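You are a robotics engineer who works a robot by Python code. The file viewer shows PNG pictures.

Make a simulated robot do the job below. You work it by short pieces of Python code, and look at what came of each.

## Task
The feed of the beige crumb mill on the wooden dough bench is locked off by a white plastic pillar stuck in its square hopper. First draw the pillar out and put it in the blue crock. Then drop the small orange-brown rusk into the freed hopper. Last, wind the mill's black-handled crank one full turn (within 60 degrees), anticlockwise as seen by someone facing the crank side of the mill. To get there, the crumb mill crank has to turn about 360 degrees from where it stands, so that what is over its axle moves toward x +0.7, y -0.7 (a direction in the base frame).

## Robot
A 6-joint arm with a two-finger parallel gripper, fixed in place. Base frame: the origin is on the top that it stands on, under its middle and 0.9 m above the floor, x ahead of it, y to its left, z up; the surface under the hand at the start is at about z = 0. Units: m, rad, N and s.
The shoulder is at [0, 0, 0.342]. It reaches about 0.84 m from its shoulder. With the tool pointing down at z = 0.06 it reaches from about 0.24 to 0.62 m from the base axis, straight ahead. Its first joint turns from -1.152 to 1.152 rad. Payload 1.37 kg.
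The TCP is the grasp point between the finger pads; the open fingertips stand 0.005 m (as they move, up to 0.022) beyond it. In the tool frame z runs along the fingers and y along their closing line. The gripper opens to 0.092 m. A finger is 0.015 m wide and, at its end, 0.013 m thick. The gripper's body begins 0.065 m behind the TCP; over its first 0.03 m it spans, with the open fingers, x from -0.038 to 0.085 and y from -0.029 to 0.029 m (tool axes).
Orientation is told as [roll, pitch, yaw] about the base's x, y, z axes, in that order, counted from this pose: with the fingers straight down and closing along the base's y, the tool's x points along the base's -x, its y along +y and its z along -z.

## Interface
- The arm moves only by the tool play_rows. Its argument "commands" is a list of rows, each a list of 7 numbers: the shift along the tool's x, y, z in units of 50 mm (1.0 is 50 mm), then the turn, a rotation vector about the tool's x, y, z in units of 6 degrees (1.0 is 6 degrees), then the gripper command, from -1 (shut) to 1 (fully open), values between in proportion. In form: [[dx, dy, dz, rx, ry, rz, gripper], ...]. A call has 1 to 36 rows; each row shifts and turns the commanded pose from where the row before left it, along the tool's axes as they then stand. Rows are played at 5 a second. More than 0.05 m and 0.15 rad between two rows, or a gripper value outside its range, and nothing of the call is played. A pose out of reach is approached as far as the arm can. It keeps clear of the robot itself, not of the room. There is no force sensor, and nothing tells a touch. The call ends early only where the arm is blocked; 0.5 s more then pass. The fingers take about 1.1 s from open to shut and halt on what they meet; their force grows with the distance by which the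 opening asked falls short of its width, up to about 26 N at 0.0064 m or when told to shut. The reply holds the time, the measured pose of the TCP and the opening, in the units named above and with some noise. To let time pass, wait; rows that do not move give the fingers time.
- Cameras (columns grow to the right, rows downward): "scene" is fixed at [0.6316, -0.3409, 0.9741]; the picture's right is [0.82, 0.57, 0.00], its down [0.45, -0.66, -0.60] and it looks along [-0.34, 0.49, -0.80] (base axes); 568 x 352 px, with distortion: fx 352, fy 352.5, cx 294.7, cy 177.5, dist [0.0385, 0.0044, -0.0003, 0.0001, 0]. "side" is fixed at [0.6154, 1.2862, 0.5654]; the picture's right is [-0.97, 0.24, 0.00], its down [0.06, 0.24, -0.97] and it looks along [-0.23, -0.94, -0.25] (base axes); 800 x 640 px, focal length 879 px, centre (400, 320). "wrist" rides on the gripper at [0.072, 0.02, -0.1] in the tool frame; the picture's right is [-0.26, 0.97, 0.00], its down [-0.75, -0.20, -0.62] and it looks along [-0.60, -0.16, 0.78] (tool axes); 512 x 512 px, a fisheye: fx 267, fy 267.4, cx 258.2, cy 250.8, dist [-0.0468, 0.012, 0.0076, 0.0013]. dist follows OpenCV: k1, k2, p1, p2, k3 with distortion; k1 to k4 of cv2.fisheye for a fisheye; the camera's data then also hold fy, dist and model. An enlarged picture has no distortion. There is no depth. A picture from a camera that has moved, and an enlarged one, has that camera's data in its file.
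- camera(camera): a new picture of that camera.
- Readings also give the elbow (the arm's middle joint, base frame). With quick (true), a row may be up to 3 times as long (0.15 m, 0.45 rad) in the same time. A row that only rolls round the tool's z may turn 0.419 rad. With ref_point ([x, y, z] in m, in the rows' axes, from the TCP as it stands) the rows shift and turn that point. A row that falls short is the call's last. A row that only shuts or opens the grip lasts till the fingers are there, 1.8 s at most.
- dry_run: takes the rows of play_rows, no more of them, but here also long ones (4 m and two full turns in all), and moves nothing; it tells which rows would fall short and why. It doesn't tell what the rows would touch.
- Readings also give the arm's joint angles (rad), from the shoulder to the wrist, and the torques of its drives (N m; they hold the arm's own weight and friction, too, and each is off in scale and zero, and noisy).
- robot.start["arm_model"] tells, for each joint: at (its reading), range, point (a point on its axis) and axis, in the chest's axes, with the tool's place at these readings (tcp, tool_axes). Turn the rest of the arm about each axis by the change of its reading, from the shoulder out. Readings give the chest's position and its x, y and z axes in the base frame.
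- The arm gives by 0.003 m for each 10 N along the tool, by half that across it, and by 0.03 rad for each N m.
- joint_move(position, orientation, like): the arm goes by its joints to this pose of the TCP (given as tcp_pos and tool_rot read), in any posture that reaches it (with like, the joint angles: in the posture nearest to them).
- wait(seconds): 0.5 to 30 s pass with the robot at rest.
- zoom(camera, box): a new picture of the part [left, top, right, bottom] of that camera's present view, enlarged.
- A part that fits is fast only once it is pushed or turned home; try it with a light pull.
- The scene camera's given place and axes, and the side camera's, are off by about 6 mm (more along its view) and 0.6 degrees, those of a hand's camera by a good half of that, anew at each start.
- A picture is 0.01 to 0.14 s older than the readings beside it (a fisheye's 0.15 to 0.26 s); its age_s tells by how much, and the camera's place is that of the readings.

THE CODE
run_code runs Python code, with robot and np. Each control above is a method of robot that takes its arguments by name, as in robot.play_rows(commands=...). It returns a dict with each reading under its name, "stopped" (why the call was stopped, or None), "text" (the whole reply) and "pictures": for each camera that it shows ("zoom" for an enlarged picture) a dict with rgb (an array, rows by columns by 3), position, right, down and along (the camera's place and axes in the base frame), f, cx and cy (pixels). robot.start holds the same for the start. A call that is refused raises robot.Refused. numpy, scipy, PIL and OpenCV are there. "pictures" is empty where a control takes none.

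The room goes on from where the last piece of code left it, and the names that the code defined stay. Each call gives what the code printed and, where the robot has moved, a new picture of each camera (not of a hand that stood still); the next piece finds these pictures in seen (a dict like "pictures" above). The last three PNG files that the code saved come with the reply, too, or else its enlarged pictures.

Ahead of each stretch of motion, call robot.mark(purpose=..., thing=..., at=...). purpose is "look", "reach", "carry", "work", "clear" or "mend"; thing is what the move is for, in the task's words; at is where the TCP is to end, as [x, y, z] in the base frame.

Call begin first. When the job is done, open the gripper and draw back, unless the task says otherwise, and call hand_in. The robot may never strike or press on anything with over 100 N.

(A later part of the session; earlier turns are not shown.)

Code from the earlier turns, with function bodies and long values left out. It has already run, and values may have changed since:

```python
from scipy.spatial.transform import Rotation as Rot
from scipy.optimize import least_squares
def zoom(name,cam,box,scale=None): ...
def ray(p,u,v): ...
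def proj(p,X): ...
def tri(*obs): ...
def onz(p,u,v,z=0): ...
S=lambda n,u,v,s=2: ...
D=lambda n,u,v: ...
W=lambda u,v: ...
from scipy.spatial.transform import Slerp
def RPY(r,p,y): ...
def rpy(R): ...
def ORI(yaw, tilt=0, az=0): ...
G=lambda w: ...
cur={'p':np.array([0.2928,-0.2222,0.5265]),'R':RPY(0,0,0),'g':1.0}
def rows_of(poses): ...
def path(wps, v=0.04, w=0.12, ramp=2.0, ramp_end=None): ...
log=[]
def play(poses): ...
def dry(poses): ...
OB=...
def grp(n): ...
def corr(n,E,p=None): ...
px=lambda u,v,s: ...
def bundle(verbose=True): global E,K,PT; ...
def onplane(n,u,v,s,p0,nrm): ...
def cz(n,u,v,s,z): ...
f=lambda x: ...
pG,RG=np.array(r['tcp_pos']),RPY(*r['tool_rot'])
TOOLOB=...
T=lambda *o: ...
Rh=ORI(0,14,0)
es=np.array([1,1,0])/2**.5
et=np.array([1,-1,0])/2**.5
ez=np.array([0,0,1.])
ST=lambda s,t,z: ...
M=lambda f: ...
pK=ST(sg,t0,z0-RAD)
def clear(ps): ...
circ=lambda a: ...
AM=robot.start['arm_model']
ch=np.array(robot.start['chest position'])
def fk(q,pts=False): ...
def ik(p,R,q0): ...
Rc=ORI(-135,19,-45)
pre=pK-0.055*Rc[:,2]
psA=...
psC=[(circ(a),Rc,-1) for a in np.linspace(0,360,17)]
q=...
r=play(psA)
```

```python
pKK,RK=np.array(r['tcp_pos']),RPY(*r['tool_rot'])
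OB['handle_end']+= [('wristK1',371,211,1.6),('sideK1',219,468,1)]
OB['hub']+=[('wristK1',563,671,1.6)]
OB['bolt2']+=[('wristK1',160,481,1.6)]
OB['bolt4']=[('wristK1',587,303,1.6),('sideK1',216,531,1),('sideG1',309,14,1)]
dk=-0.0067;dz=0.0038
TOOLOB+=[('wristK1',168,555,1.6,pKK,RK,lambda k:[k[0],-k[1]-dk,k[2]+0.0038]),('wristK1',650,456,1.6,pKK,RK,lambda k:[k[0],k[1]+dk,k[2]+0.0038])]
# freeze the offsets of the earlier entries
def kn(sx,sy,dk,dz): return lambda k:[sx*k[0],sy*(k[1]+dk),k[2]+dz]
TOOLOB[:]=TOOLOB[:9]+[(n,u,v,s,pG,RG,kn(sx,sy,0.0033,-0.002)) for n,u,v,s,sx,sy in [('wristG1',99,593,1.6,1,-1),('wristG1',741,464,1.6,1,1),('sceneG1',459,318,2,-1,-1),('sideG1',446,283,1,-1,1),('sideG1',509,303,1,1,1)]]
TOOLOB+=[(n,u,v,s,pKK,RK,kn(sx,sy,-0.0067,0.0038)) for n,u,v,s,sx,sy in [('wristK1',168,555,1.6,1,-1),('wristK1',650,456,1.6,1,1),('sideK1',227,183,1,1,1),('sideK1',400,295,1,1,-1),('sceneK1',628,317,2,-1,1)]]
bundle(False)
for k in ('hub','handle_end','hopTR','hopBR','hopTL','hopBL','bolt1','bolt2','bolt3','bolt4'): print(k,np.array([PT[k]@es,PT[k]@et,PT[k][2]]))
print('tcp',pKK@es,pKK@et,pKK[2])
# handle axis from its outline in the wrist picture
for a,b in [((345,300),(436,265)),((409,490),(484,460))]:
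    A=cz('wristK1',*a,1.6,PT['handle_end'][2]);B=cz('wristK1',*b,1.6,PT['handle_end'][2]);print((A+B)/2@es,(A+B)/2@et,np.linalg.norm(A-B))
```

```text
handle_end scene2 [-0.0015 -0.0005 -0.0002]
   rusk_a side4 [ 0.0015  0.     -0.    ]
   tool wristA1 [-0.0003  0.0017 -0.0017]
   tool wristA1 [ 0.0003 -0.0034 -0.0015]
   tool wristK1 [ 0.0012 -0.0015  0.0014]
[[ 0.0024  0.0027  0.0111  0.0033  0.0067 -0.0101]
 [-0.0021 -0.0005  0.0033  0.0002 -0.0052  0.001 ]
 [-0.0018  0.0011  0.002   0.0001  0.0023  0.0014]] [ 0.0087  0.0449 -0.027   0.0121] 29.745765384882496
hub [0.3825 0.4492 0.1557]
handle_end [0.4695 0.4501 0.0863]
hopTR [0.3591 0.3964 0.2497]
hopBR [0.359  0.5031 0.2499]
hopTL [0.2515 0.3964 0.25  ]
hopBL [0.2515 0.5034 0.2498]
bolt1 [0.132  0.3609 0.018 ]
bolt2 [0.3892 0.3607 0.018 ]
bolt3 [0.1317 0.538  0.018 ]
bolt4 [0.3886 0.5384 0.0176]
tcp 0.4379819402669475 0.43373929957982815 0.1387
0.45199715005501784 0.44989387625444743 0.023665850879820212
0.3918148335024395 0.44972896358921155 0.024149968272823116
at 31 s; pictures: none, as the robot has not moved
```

```python
t0,z0,RAD=0.4497,0.156,0.0698
pK=circ(0)
robot.mark(purpose='reach',thing='black-handled crank',at=pK.tolist())
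ps=path([(pK,Rc,G(0.042))],v=0.02,ramp=1.5,ramp_end=2.2)
ps.append((pK,Rc,-1.0))
r=play(ps)
zoom('wristL1','wrist',[130,100,390,360],1.6)
zoom('sideL1','side',[130,330,300,466])
```

```text
rows 6 stopped None t 32.9 tcp [0.6288, -0.0088, 0.0861] err [ 0.0011 -0.0005 -0.0001] roterr [-0.0017  0.0011  0.0012] w 0.0233
 q [-0.063, 1.246, 0.0, 1.021, -0.394, 0.691, 2.702] tau [-0.11, -14.36, -0.25, -2.91, -0.2, -0.26, 0.06]
wristL1 410.9 251.4 304.6 (512, 512, 3)
sideL1 4137.4 1270.6 -47.1 (640, 800, 3)
at 33 s; pictures: scene, wrist, side, wristL1.png, sideL1.png
```

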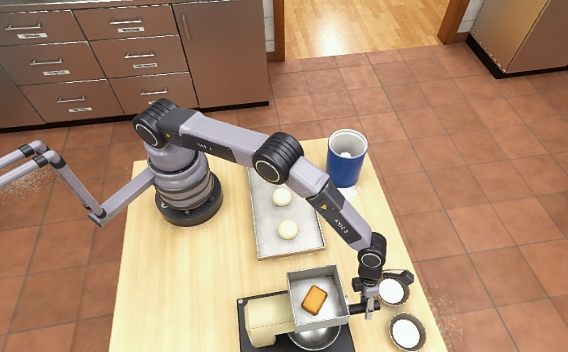

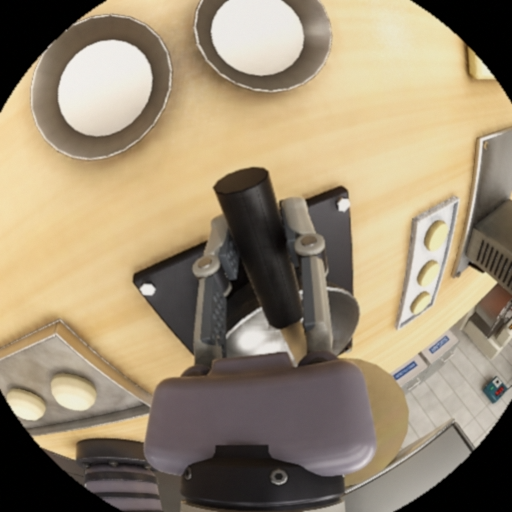

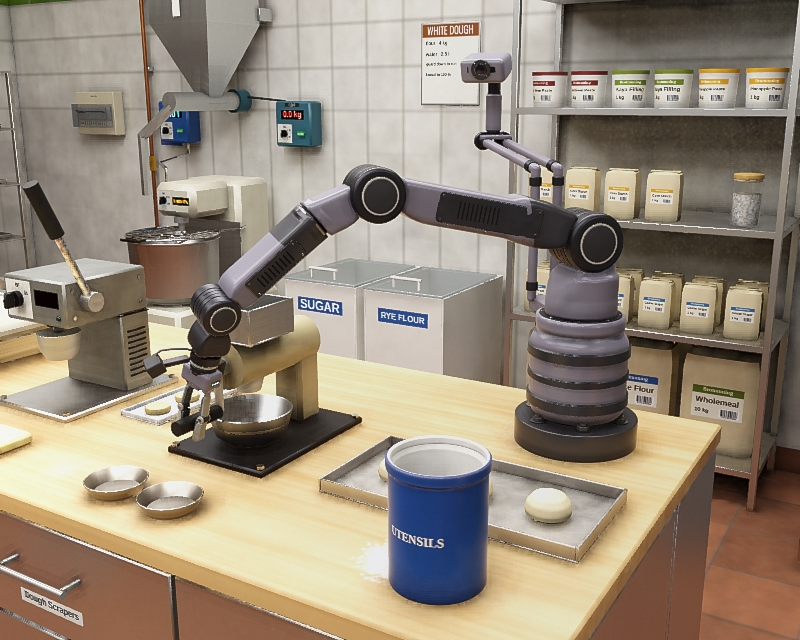

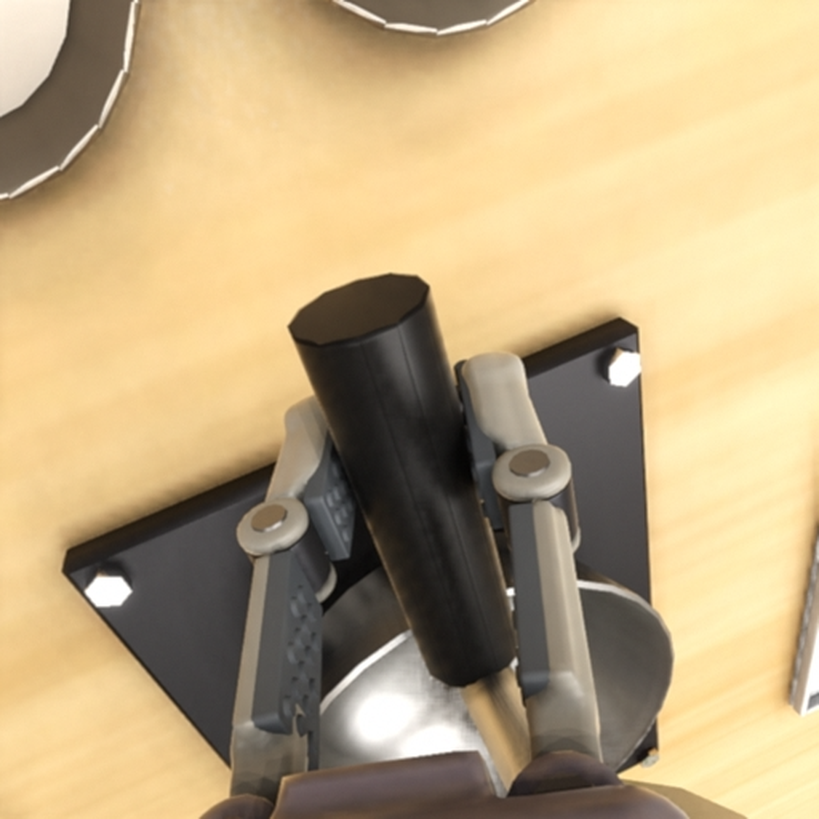

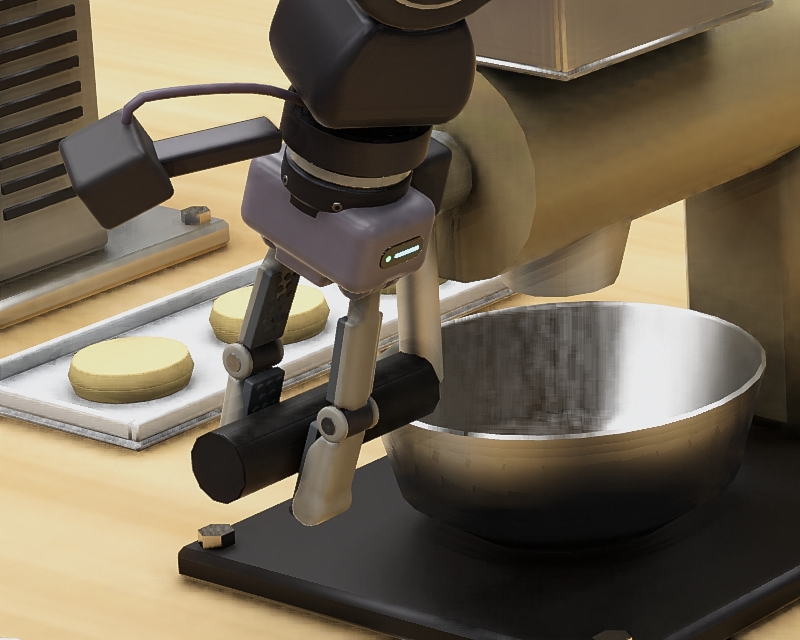

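```python
robot.mark(purpose='work',thing='black-handled crank, one turn anticlockwise',at=pK.tolist())
angs=[3,10,20,31,42,53,64,75,86,97,106,110]
r=play([(circ(a),Rc,-1) for a in angs])
zoom('wristM1','wrist',[130,100,390,360],1.6)
zoom('sideM1','side',[140,290,310,426])
```

```text
rows 12 stopped None t 35.6 tcp [0.5756, 0.0425, 0.1786] err [-0.0057  0.0044 -0.0013] roterr [ 0.0075  0.0174 -0.0019] w 0.0233
 q [-0.161, 0.953, 0.0, 1.335, -0.401, 0.714, 2.803] tau [7.0, -16.82, -0.29, -8.62, -2.21, -1.9, -0.1]
wristM1 410.9 251.4 304.6 (512, 512, 3)
sideM1 4137.4 1223.5 141.2 (640, 800, 3)
at 36 s; pictures: scene, wrist, side, wristM1.png, sideM1.png
```

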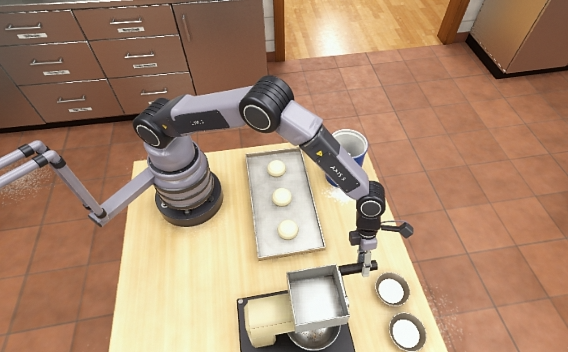

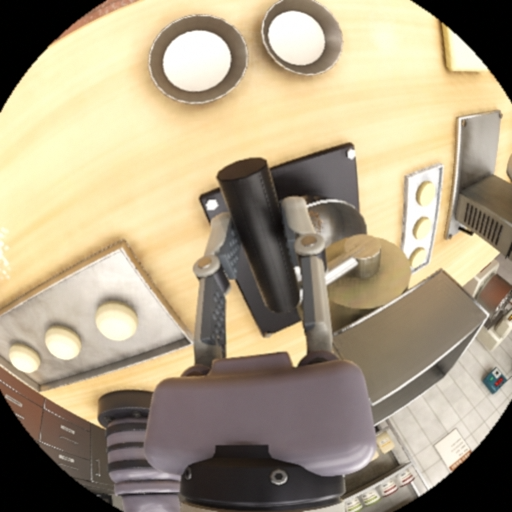

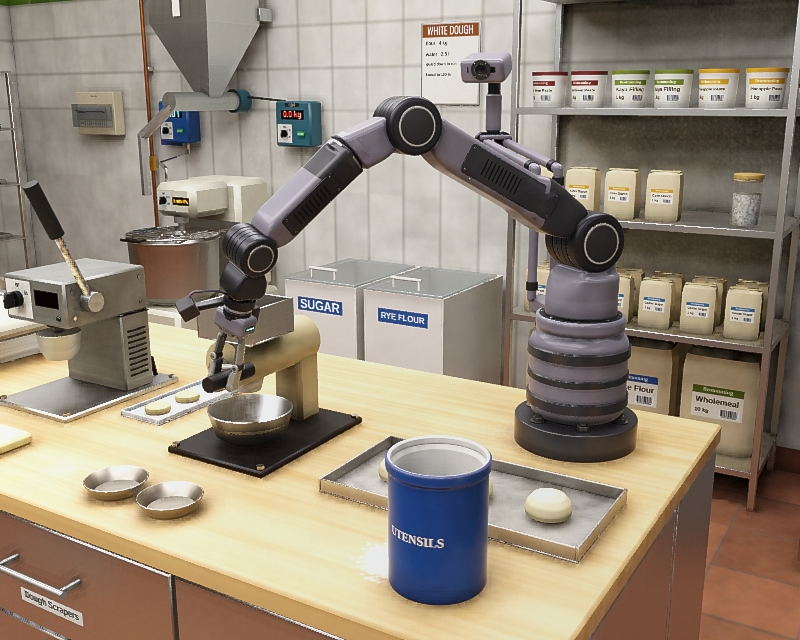

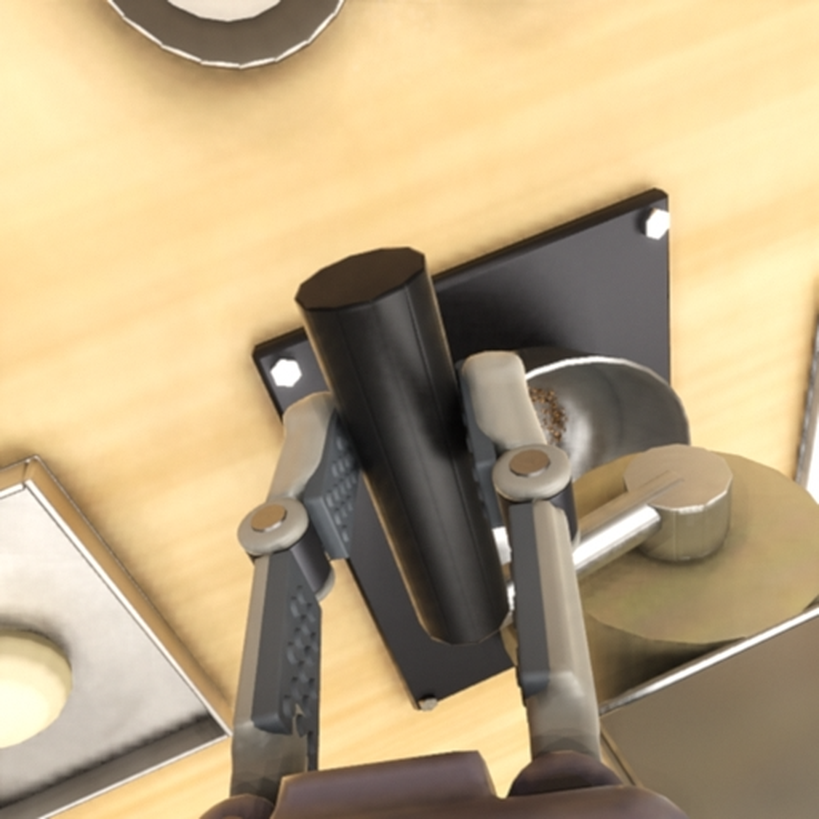

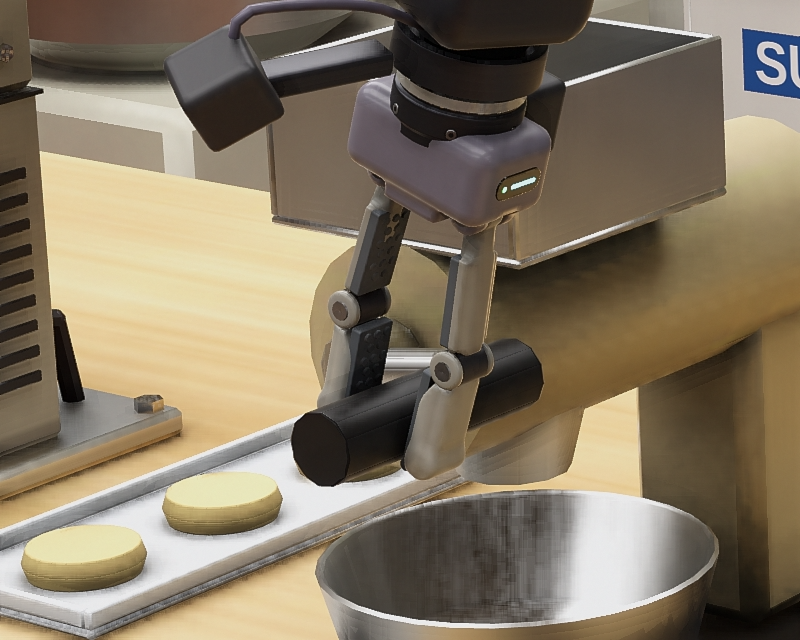

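```python
def state(r,wn,wuv,sn,suv):
    p,R=np.array(r['tcp_pos']),RPY(*r['tool_rot'])
    X,e=T((wn,*wuv,1.6),(sn,*suv,1))
    print('handle s,t,z',X@es,X@et,X[2],e,'angle',np.degrees(np.arctan2(t0-X@et,z0-X[2]))%360,'radius',np.hypot(t0-X@et,z0-X[2]))
    print('in tool',R.T@(X-p),'tcp s,t,z',p@es,p@et,p[2],'rot err (s,t,z)',np.array([es,et,ez])@Rot.from_matrix(R@cur['R'].T).as_rotvec())
    return X
state(log[-2],'wristL1',(360,310),'sideL1',(218,467))
state(log[-1],'wristM1',(362,279),'sideM1',(319,449))
def force(r,base):
    q=np.array(r['joint angles']);p,R=fk(q);J=[]
    for i in (0,1,3,4,5,6):
        d=q.copy();d[i]+=1e-5;a,B=fk(d);J.append(np.r_[(a-p)/1e-5,Rot.from_matrix(B@R.T).as_rotvec()/1e-5])
    w=np.linalg.solve(np.array(J),np.delete(np.array(r['joint torques'])-base,2));A=np.array([es,et,ez]);print('hand exerts F(s,t,z)',A@w[:3],'M',A@w[3:])
force(r,np.array([0,-13.0,0,-3.4,-0.18,-0.12,0]))
print('hub',onplane('wristM1',680,475,1.6,ST(0.3825,0,0),es)@np.array([es,et,ez]).T)
zoom('wristM2','wrist',[205,145,285,225],1.5)
zoom('sideM2','side',[185,345,285,425])
```

```text
handle s,t,z 0.47069772007923694 0.4490485284533514 0.08682911049026791 [0.0, 0.0] angle 0.5396123534712501 radius 0.0691739573159123
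in tool [ 0.0323 -0.0014 -0.0013] tcp s,t,z 0.4384062043356594 0.4508512836845427 0.0861 rot err (s,t,z) [-0.0004 -0.002   0.0012]
handle s,t,z 0.46842675637887476 0.38121011860547815 0.1664931342461492 [0.0009, 0.0009] angle 98.71038881327627 radius 0.06928903029876647
in tool [0.0315 0.0003 0.0126] tcp s,t,z 0.437062701451405 0.37695862505054845 0.1786 rot err (s,t,z) [ 0.0176 -0.007  -0.0019]
hand exerts F(s,t,z) [ 2.3314 18.3611  2.9268] M [0.1565 0.1952 0.1677]
hub [0.3825 0.449  0.1583]
wristM2 1545.9 339.5 661.3 (512, 512, 3)
sideM2 7033.5 1720.0 -200.0 (640, 800, 3)
at 36 s; pictures: wristM2.png, sideM2.png
```

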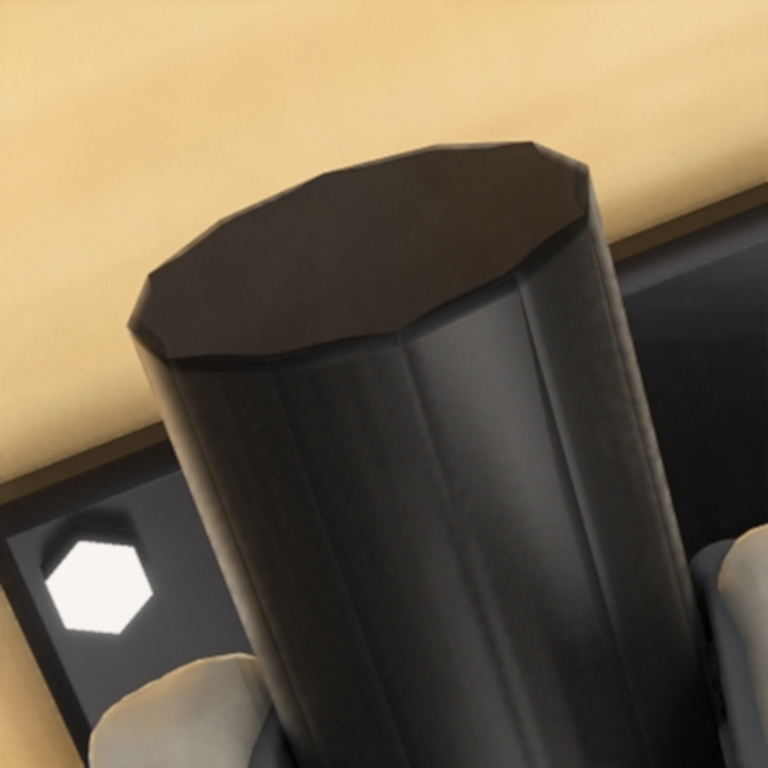

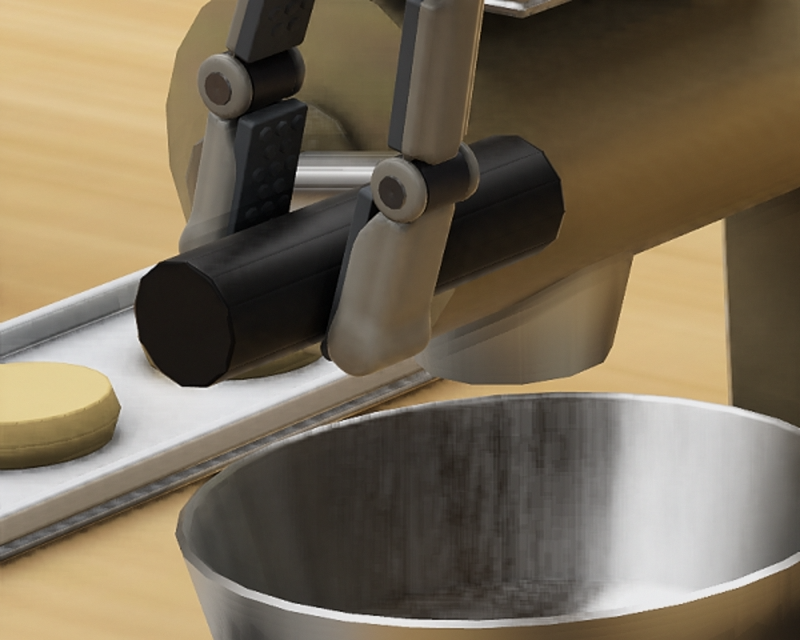

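```python
RAD=0.0695
def tp(a,dl): return circ(a)-dl*Rc[:,2]
a1=98.7;gl=G(0.020)
robot.mark(purpose='mend',thing='black-handled crank: seat the handle deeper between the pads',at=tp(a1,-0.004).tolist())
ps=[(tp(a1,0.0126),Rc,-1),(tp(a1,0.0126),Rc,G(0.031)),(tp(a1,0.004),Rc,G(0.031)),(tp(a1,-0.004),Rc,G(0.031)),(tp(a1,-0.004),Rc,gl)]
r=play(ps)
force(r,np.array([0,-13.0,0,-3.4,-0.18,-0.12,0]))
zoom('wristN1','wrist',[130,100,390,360],1.6)
zoom('sideN1','side',[140,290,310,426])
```

```text
rows 5 stopped None t 38.4 tcp [0.5791, 0.0397, 0.1635] err [-0.0009  0.0003  0.0008] roterr [ 0.004   0.0025 -0.0028] w 0.0224
 q [-0.155, 0.983, 0.0, 1.335, -0.433, 0.672, 2.834] tau [0.11, -13.4, -0.26, -3.28, -0.26, -0.12, 0.0]
hand exerts F(s,t,z) [-1.5825 -0.9323  0.6446] M [-0.2531  0.2534  0.0867]
wristN1 410.9 251.4 304.6 (512, 512, 3)
sideN1 4137.4 1223.5 141.2 (640, 800, 3)
at 38 s; pictures: scene, wrist, side, wristN1.png, sideN1.png
```

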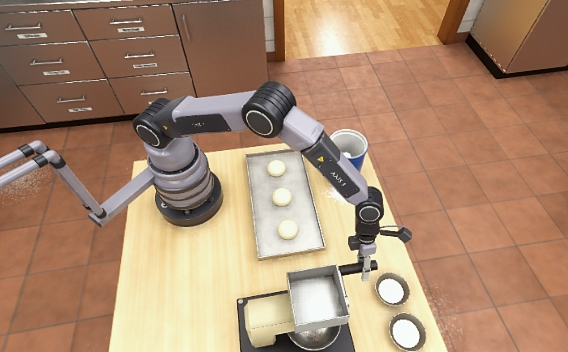

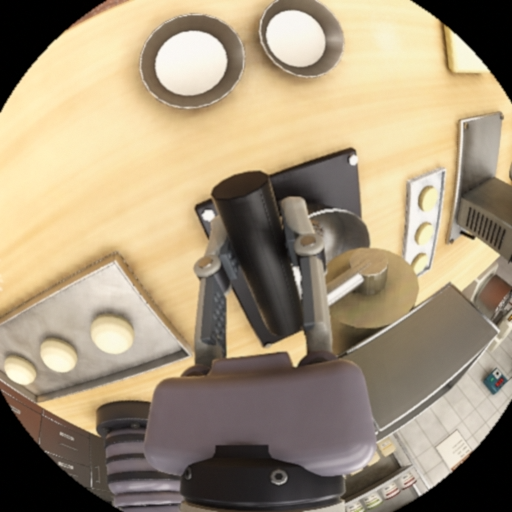

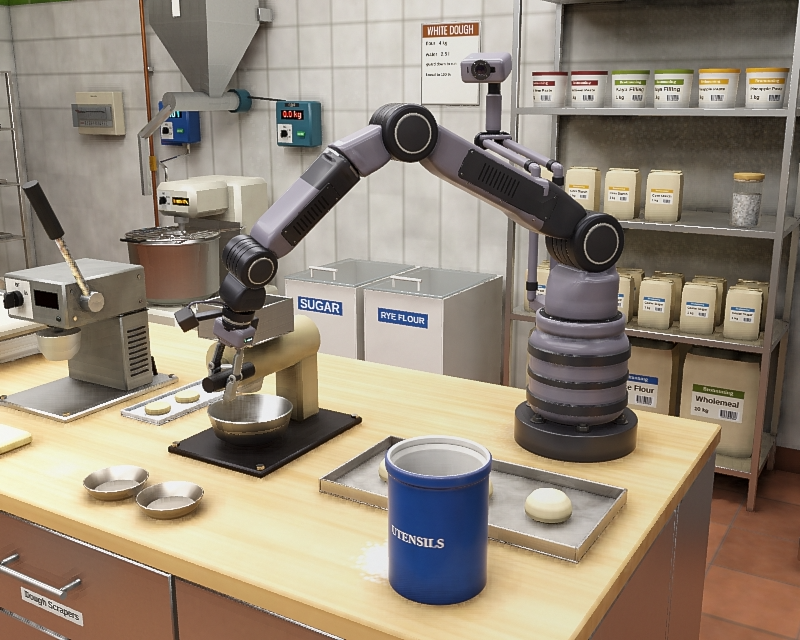

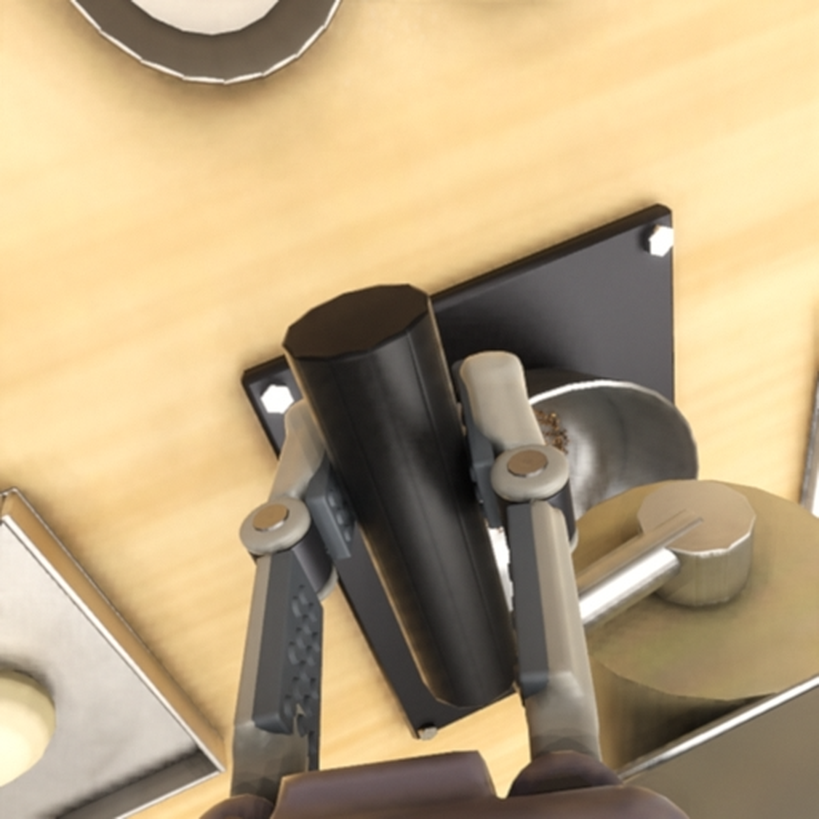

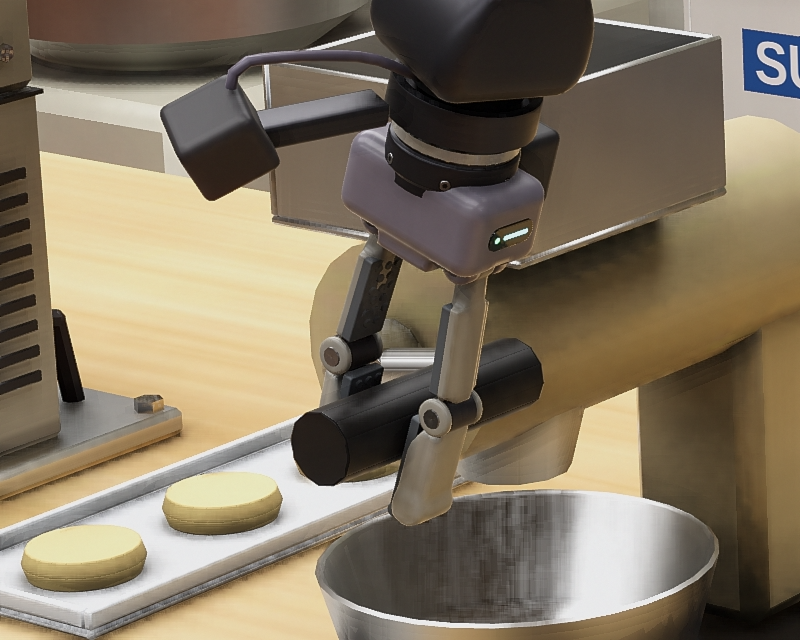

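```python
state(r,'wristN1',(357,321),'sideN1',(319,449))
dl=lambda a:np.interp(a+19,[117.7,150,235,330,381],[-0.004,0.0026,0.009,-0.0100,-0.007])
robot.mark(purpose='work',thing='black-handled crank, one turn anticlockwise',at=tp(362,dl(362)).tolist())
angs=[102,109,119,130,141,152,163,174,185,196,207,216,221]
r=play([(tp(a,dl(a)),Rc,gl) for a in angs])
force(r,np.array([0,-13.8,0,-3.4,-0.18,-0.12,0]))
zoom('wristO1','wrist',[130,100,390,360],1.6)
zoom('sideO1','side',[100,260,270,396])
```

```text
handle s,t,z 0.4704855843933946 0.379647716478839 0.16730742011024885 [0.0006, 0.0006] angle 99.16925408735086 radius 0.0709590034884847
in tool [ 0.0329 -0.0005 -0.0042] tcp s,t,z 0.4375576761982355 0.38141339777202365 0.1635 rot err (s,t,z) [ 0.0046  0.001  -0.0028]
rows 13 stopped None t 41.6 tcp [0.6582, -0.0379, 0.2176] err [0.0001 0.0008 0.0016] roterr [ 0.0004 -0.0038 -0.0008] w 0.023
 q [-0.009, 1.129, 0.0, 0.785, -0.278, 1.004, 2.489] tau [0.89, -13.59, -0.3, -3.34, -0.37, -0.24, -0.02]
hand exerts F(s,t,z) [-1.3626  0.7143 -0.621 ] M [-0.1506  0.2119  0.0943]
wristO1 410.9 251.4 304.6 (512, 512, 3)
sideO1 4137.4 1411.8 282.4 (640, 800, 3)
at 42 s; pictures: scene, wrist, side, wristO1.png, sideO1.png
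```

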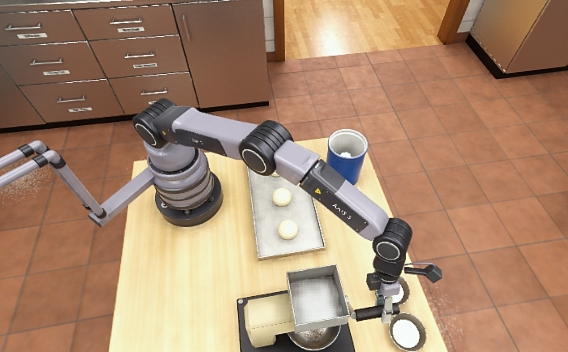

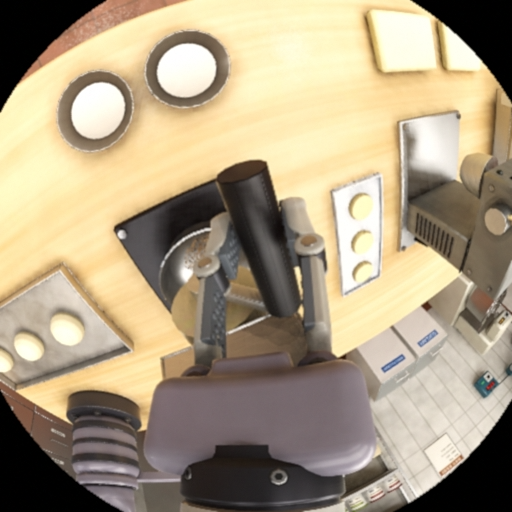

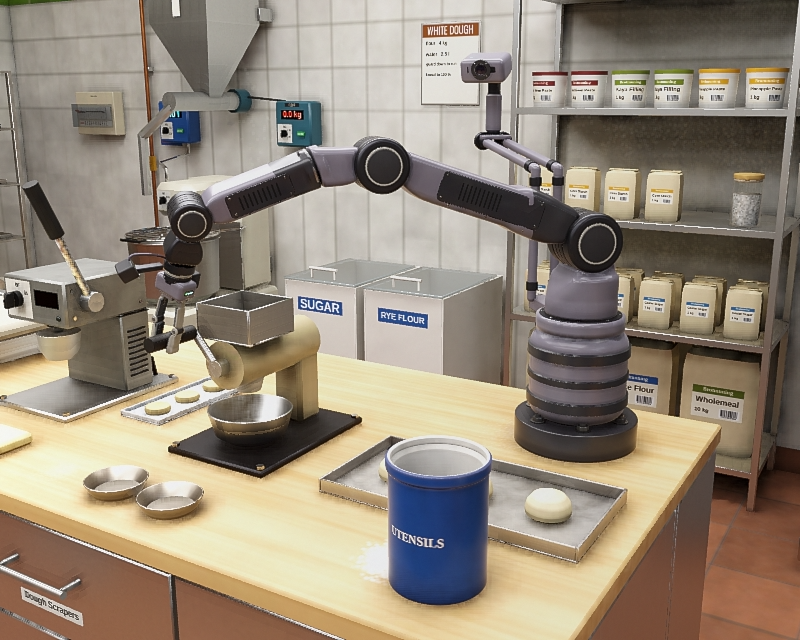

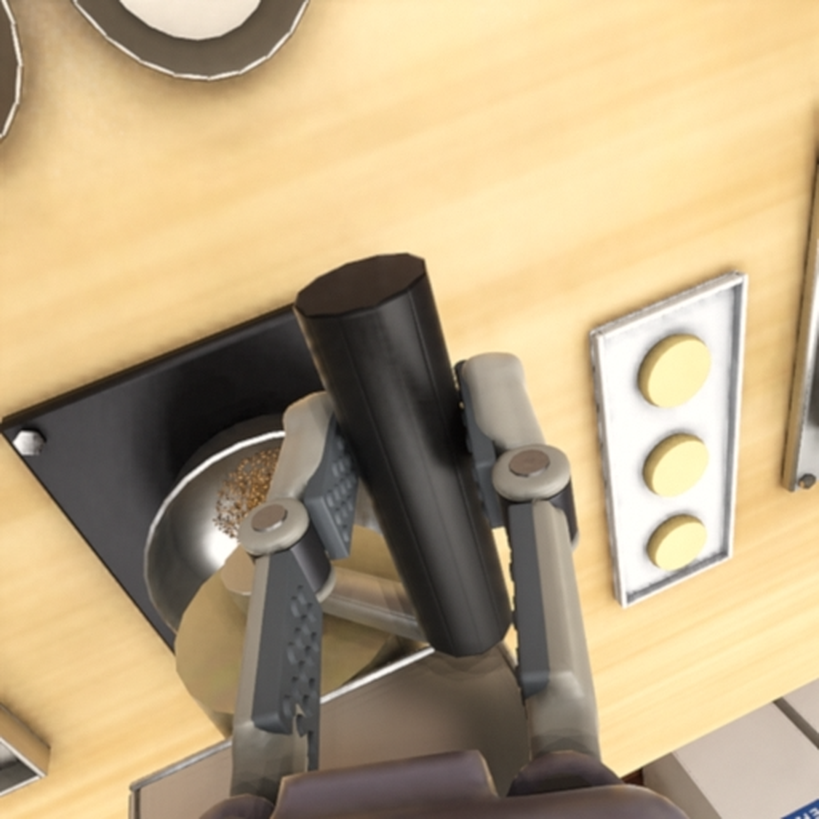

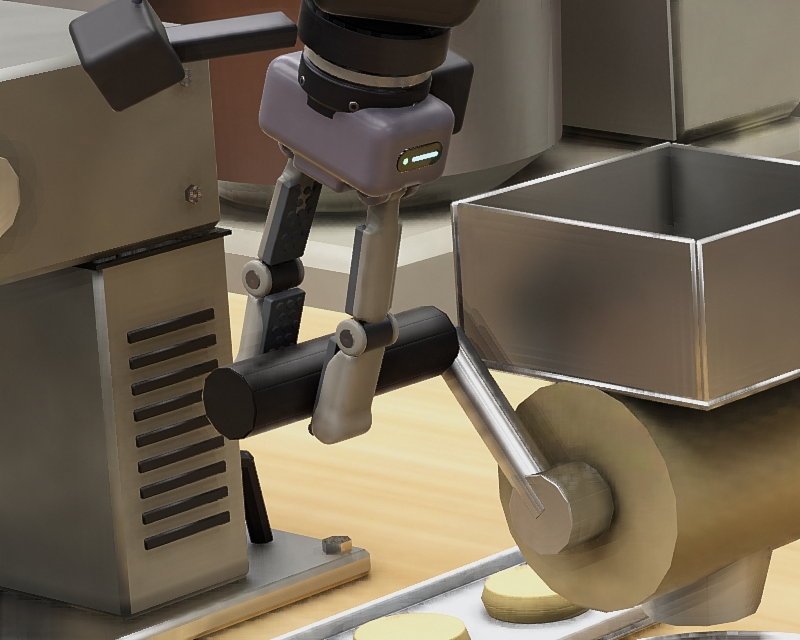

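```python
state(r,'wristO1',(361,284),'sideO1',(228,403))
angs=[225,233,244,255,266,277,288,299,310,321,332,343,352,359,361]
ps=[(tp(a,dl(a)),Rc,gl) for a in angs]
d=dry(ps)
if 'every row' in d['text']:
    r=play(ps)
    force(r,np.array([0,-14.3,0,-3.0,-0.2,-0.2,0]))
    zoom('wristP1','wrist',[130,100,390,360],1.6)
    zoom('sideP1','side',[130,330,300,466])
```

```text
handle s,t,z 0.4702098782930264 0.49419487216414415 0.20918249479423595 [0.0007, 0.0007] angle 219.91737165277152 radius 0.06934097923625297
in tool [ 0.0316 -0.0009  0.0087] tcp s,t,z 0.43861833637001535 0.4922170303839557 0.2176 rot err (s,t,z) [-0.0024  0.003  -0.0008]
every row is in reach
rows 15 stopped None t 45.1 tcp [0.6278, -0.0086, 0.0795] err [-0.0007  0.0004 -0.0003] roterr [ 0.0011 -0.0031  0.0002] w 0.023
 q [-0.059, 1.257, 0.0, 1.025, -0.4, 0.674, 2.707] tau [-0.19, -14.42, -0.06, -2.08, -0.02, 0.35, -0.03]
hand exerts F(s,t,z) [-3.1586 -3.4449  1.8859] M [0.0152 0.2275 0.1101]
wristP1 410.9 251.4 304.6 (512, 512, 3)
sideP1 4137.4 1270.6 -47.1 (640, 800, 3)
at 45 s; pictures: scene, wrist, side, wristP1.png, sideP1.png
```

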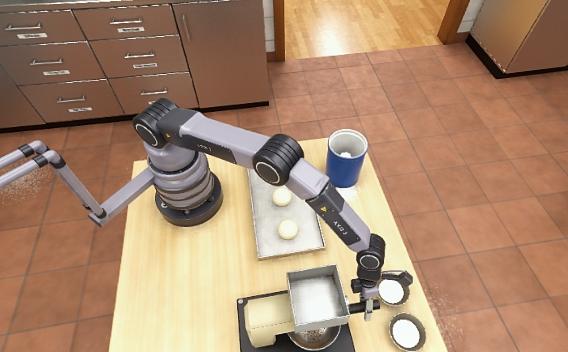

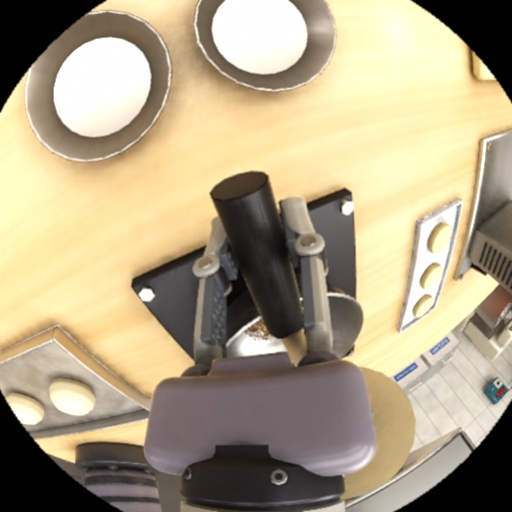

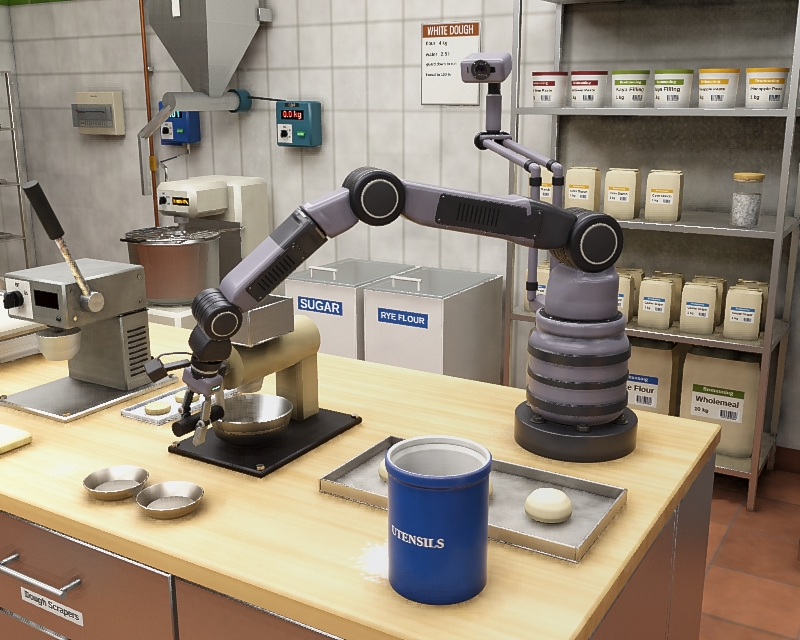

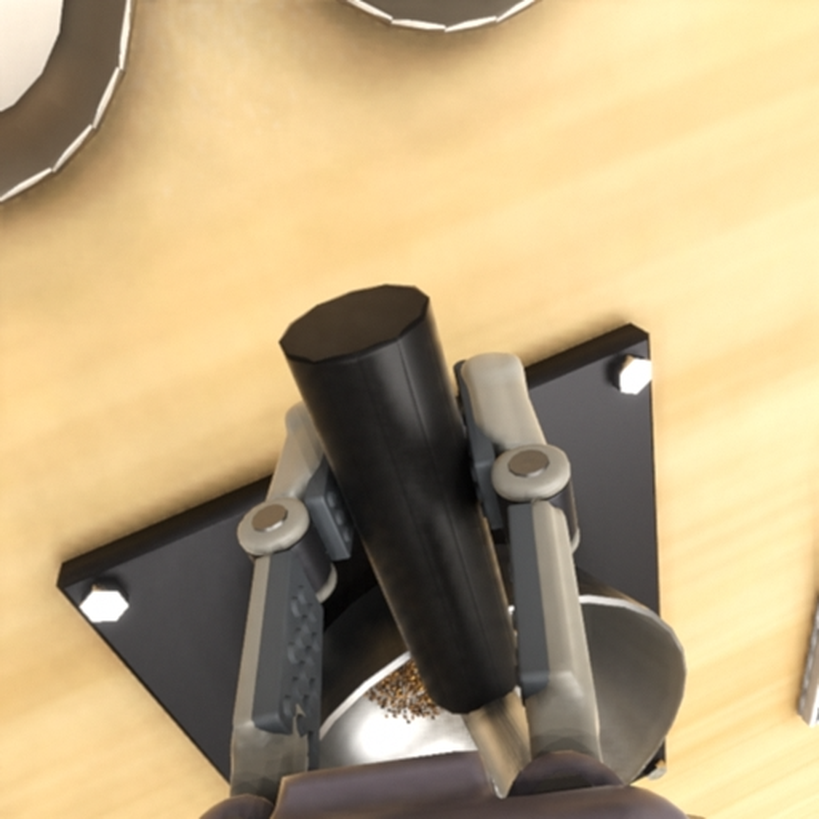

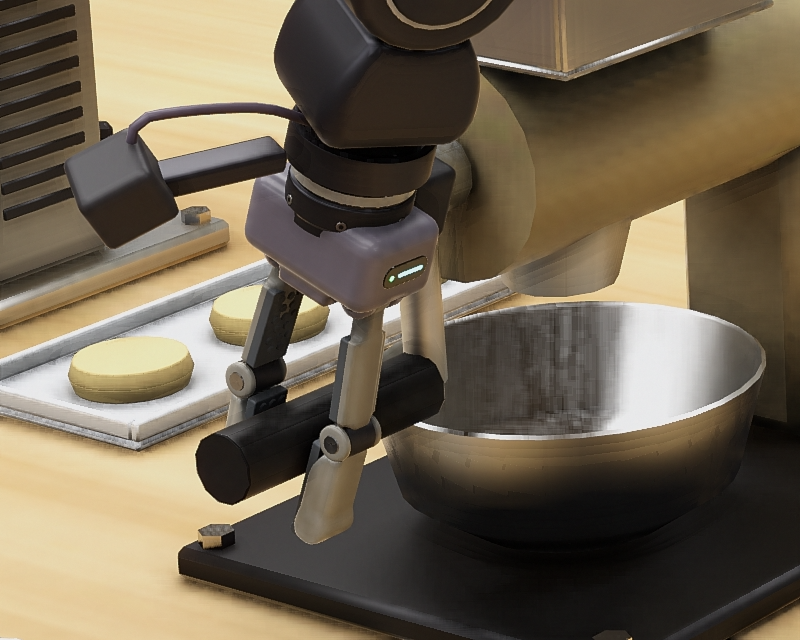

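```python
state(r,'wristP1',(354,323),'sideP1',(222,469))
pe=cur['p'].copy();pend=ST(0.45,0.37,0.27)
robot.mark(purpose='clear',thing='black-handled crank',at=pend.tolist())
ps=[(pe,Rc,G(0.05))];cur['g']=G(0.05)
ps+=path([(pe-0.065*Rc[:,2]+0.003*es,Rc,G(0.08)),(pend,Rc,1.0)],v=0.035,ramp=2.5,ramp_end=2)
print(clear(ps))
r=play(ps)
zoom('sideQ1','side',[130,330,300,466])
zoom('sceneQ1','scene',[230,115,440,352],2)
zoom('sceneQ2','scene',[310,118,385,172],2)
```

```text
handle s,t,z 0.4705017580504026 0.4471511135260803 0.08657770961901105 [0.0003, 0.0003] angle 2.1027088965961984 radius 0.06946906666998831
in tool [ 0.0327 -0.0004 -0.0075] tcp s,t,z 0.43784051891071024 0.4500027555471188 0.0795 rot err (s,t,z) [-0.0014  0.003   0.0002]
[0.014 0.014 0.015 0.018 0.04  0.045 0.054 0.07  0.079 0.081]
rows 10 stopped None t 48.3 tcp [0.5786, 0.0558, 0.2707] err [-0.0012 -0.0008  0.0007] roterr [-0.0038 -0.0052  0.0022] w 0.092
 q [-0.187, 0.819, 0.0, 1.265, -0.356, 0.894, 2.742] tau [0.01, -12.3, -0.12, -3.75, -0.13, -0.07, -0.03]
sideQ1 4137.4 1270.6 -47.1 (640, 800, 3)
sceneQ1 526.0 224.4 93.0 (351, 568, 3)
sceneQ2 2295.4 -59.5 386.7 (351, 568, 3)
at 48 s; pictures: scene, wrist, side, sideQ1.png, sceneQ1.png, sceneQ2.png
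```

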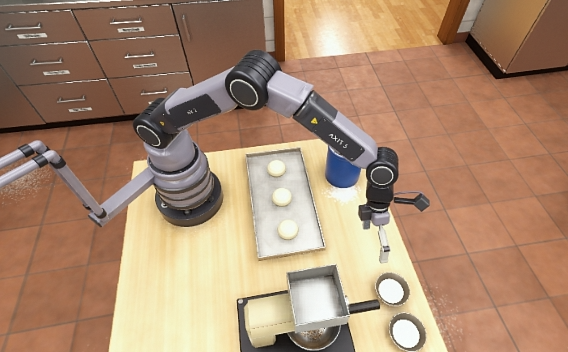

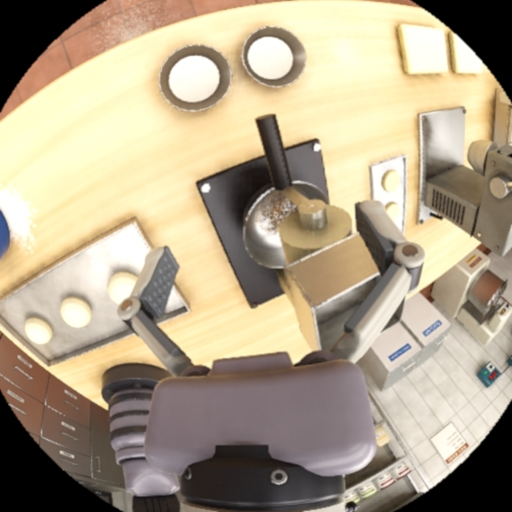

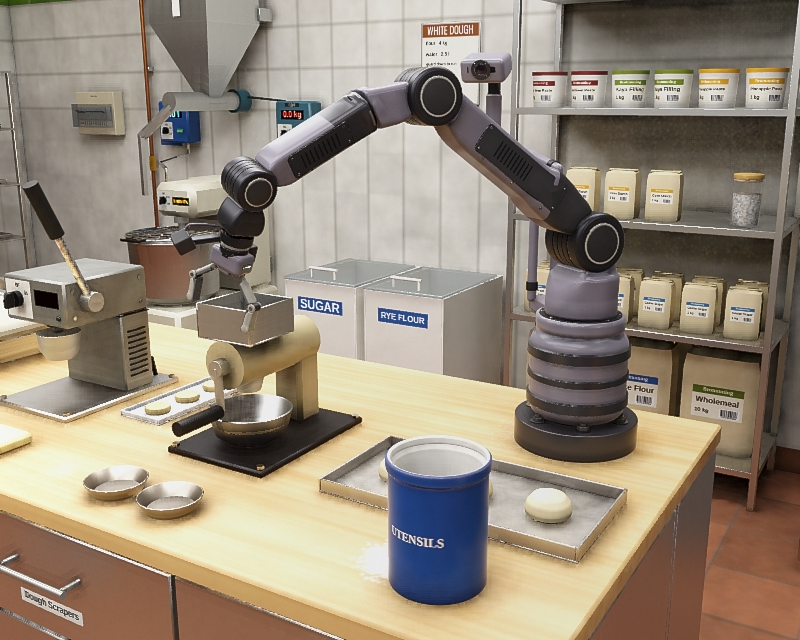

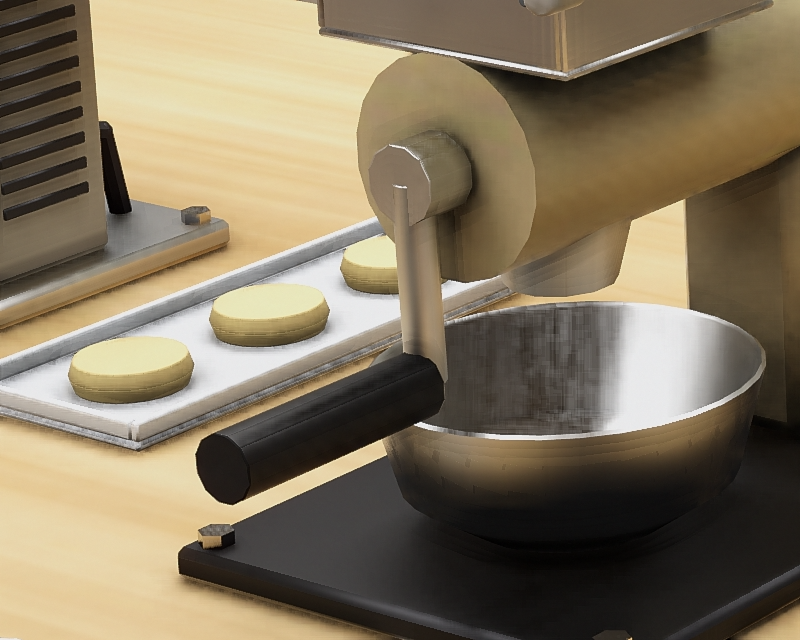

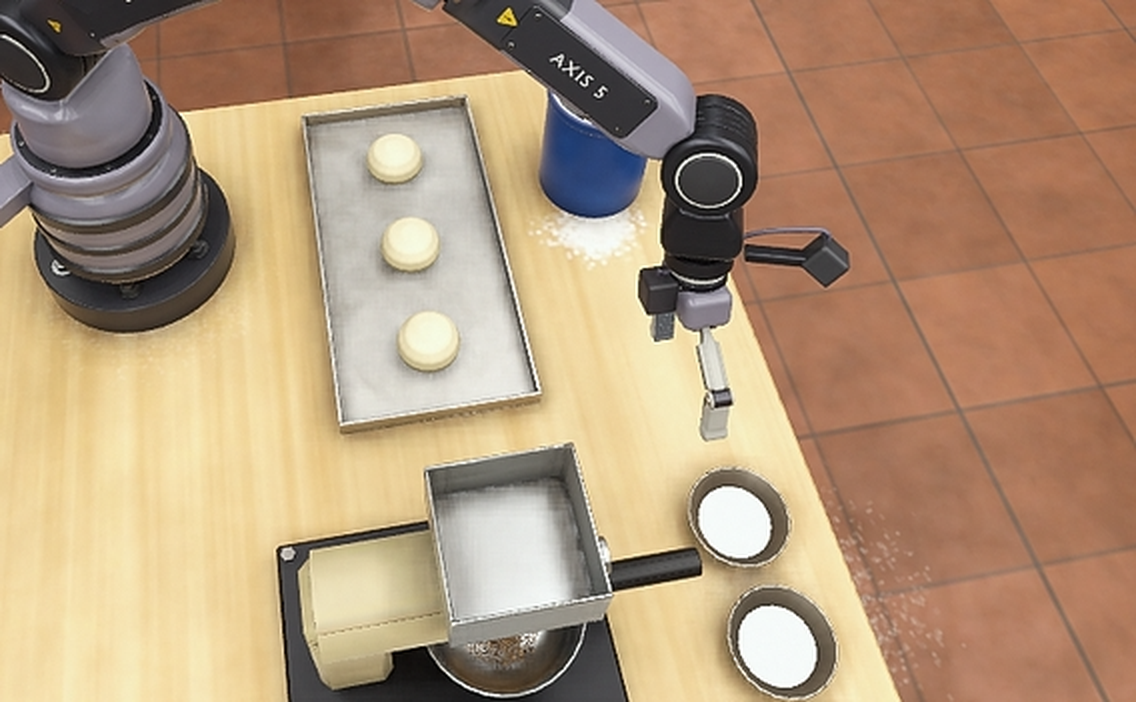

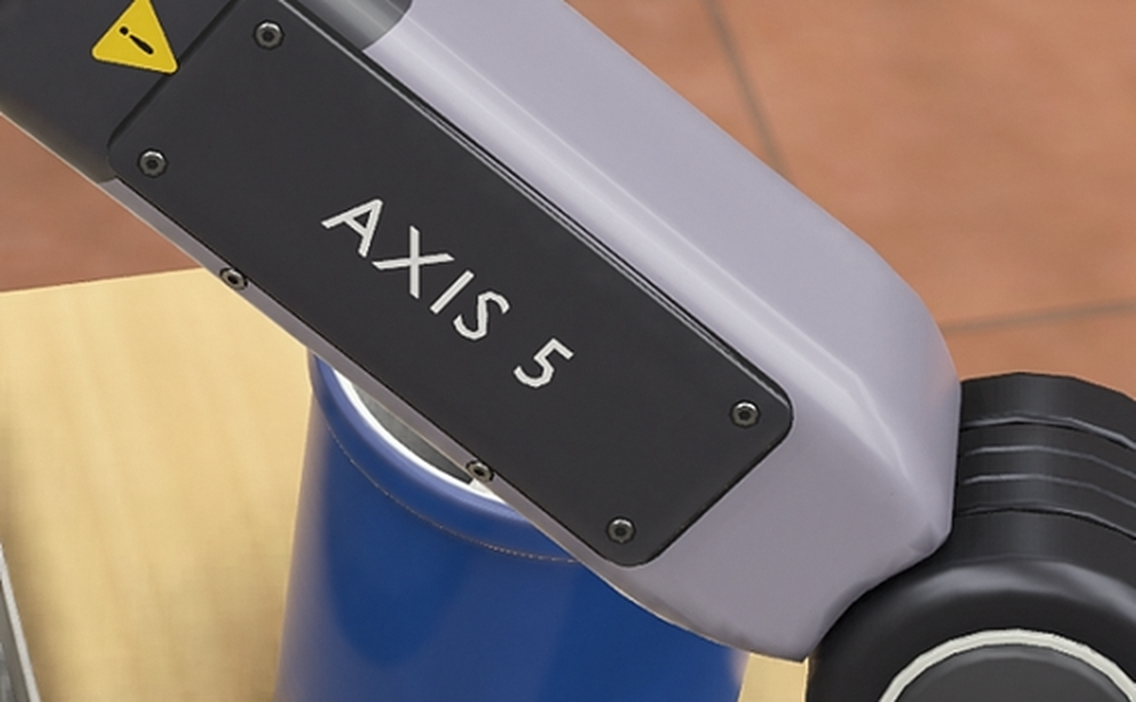

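Request:
hand_in()

```text
Handed in.
```

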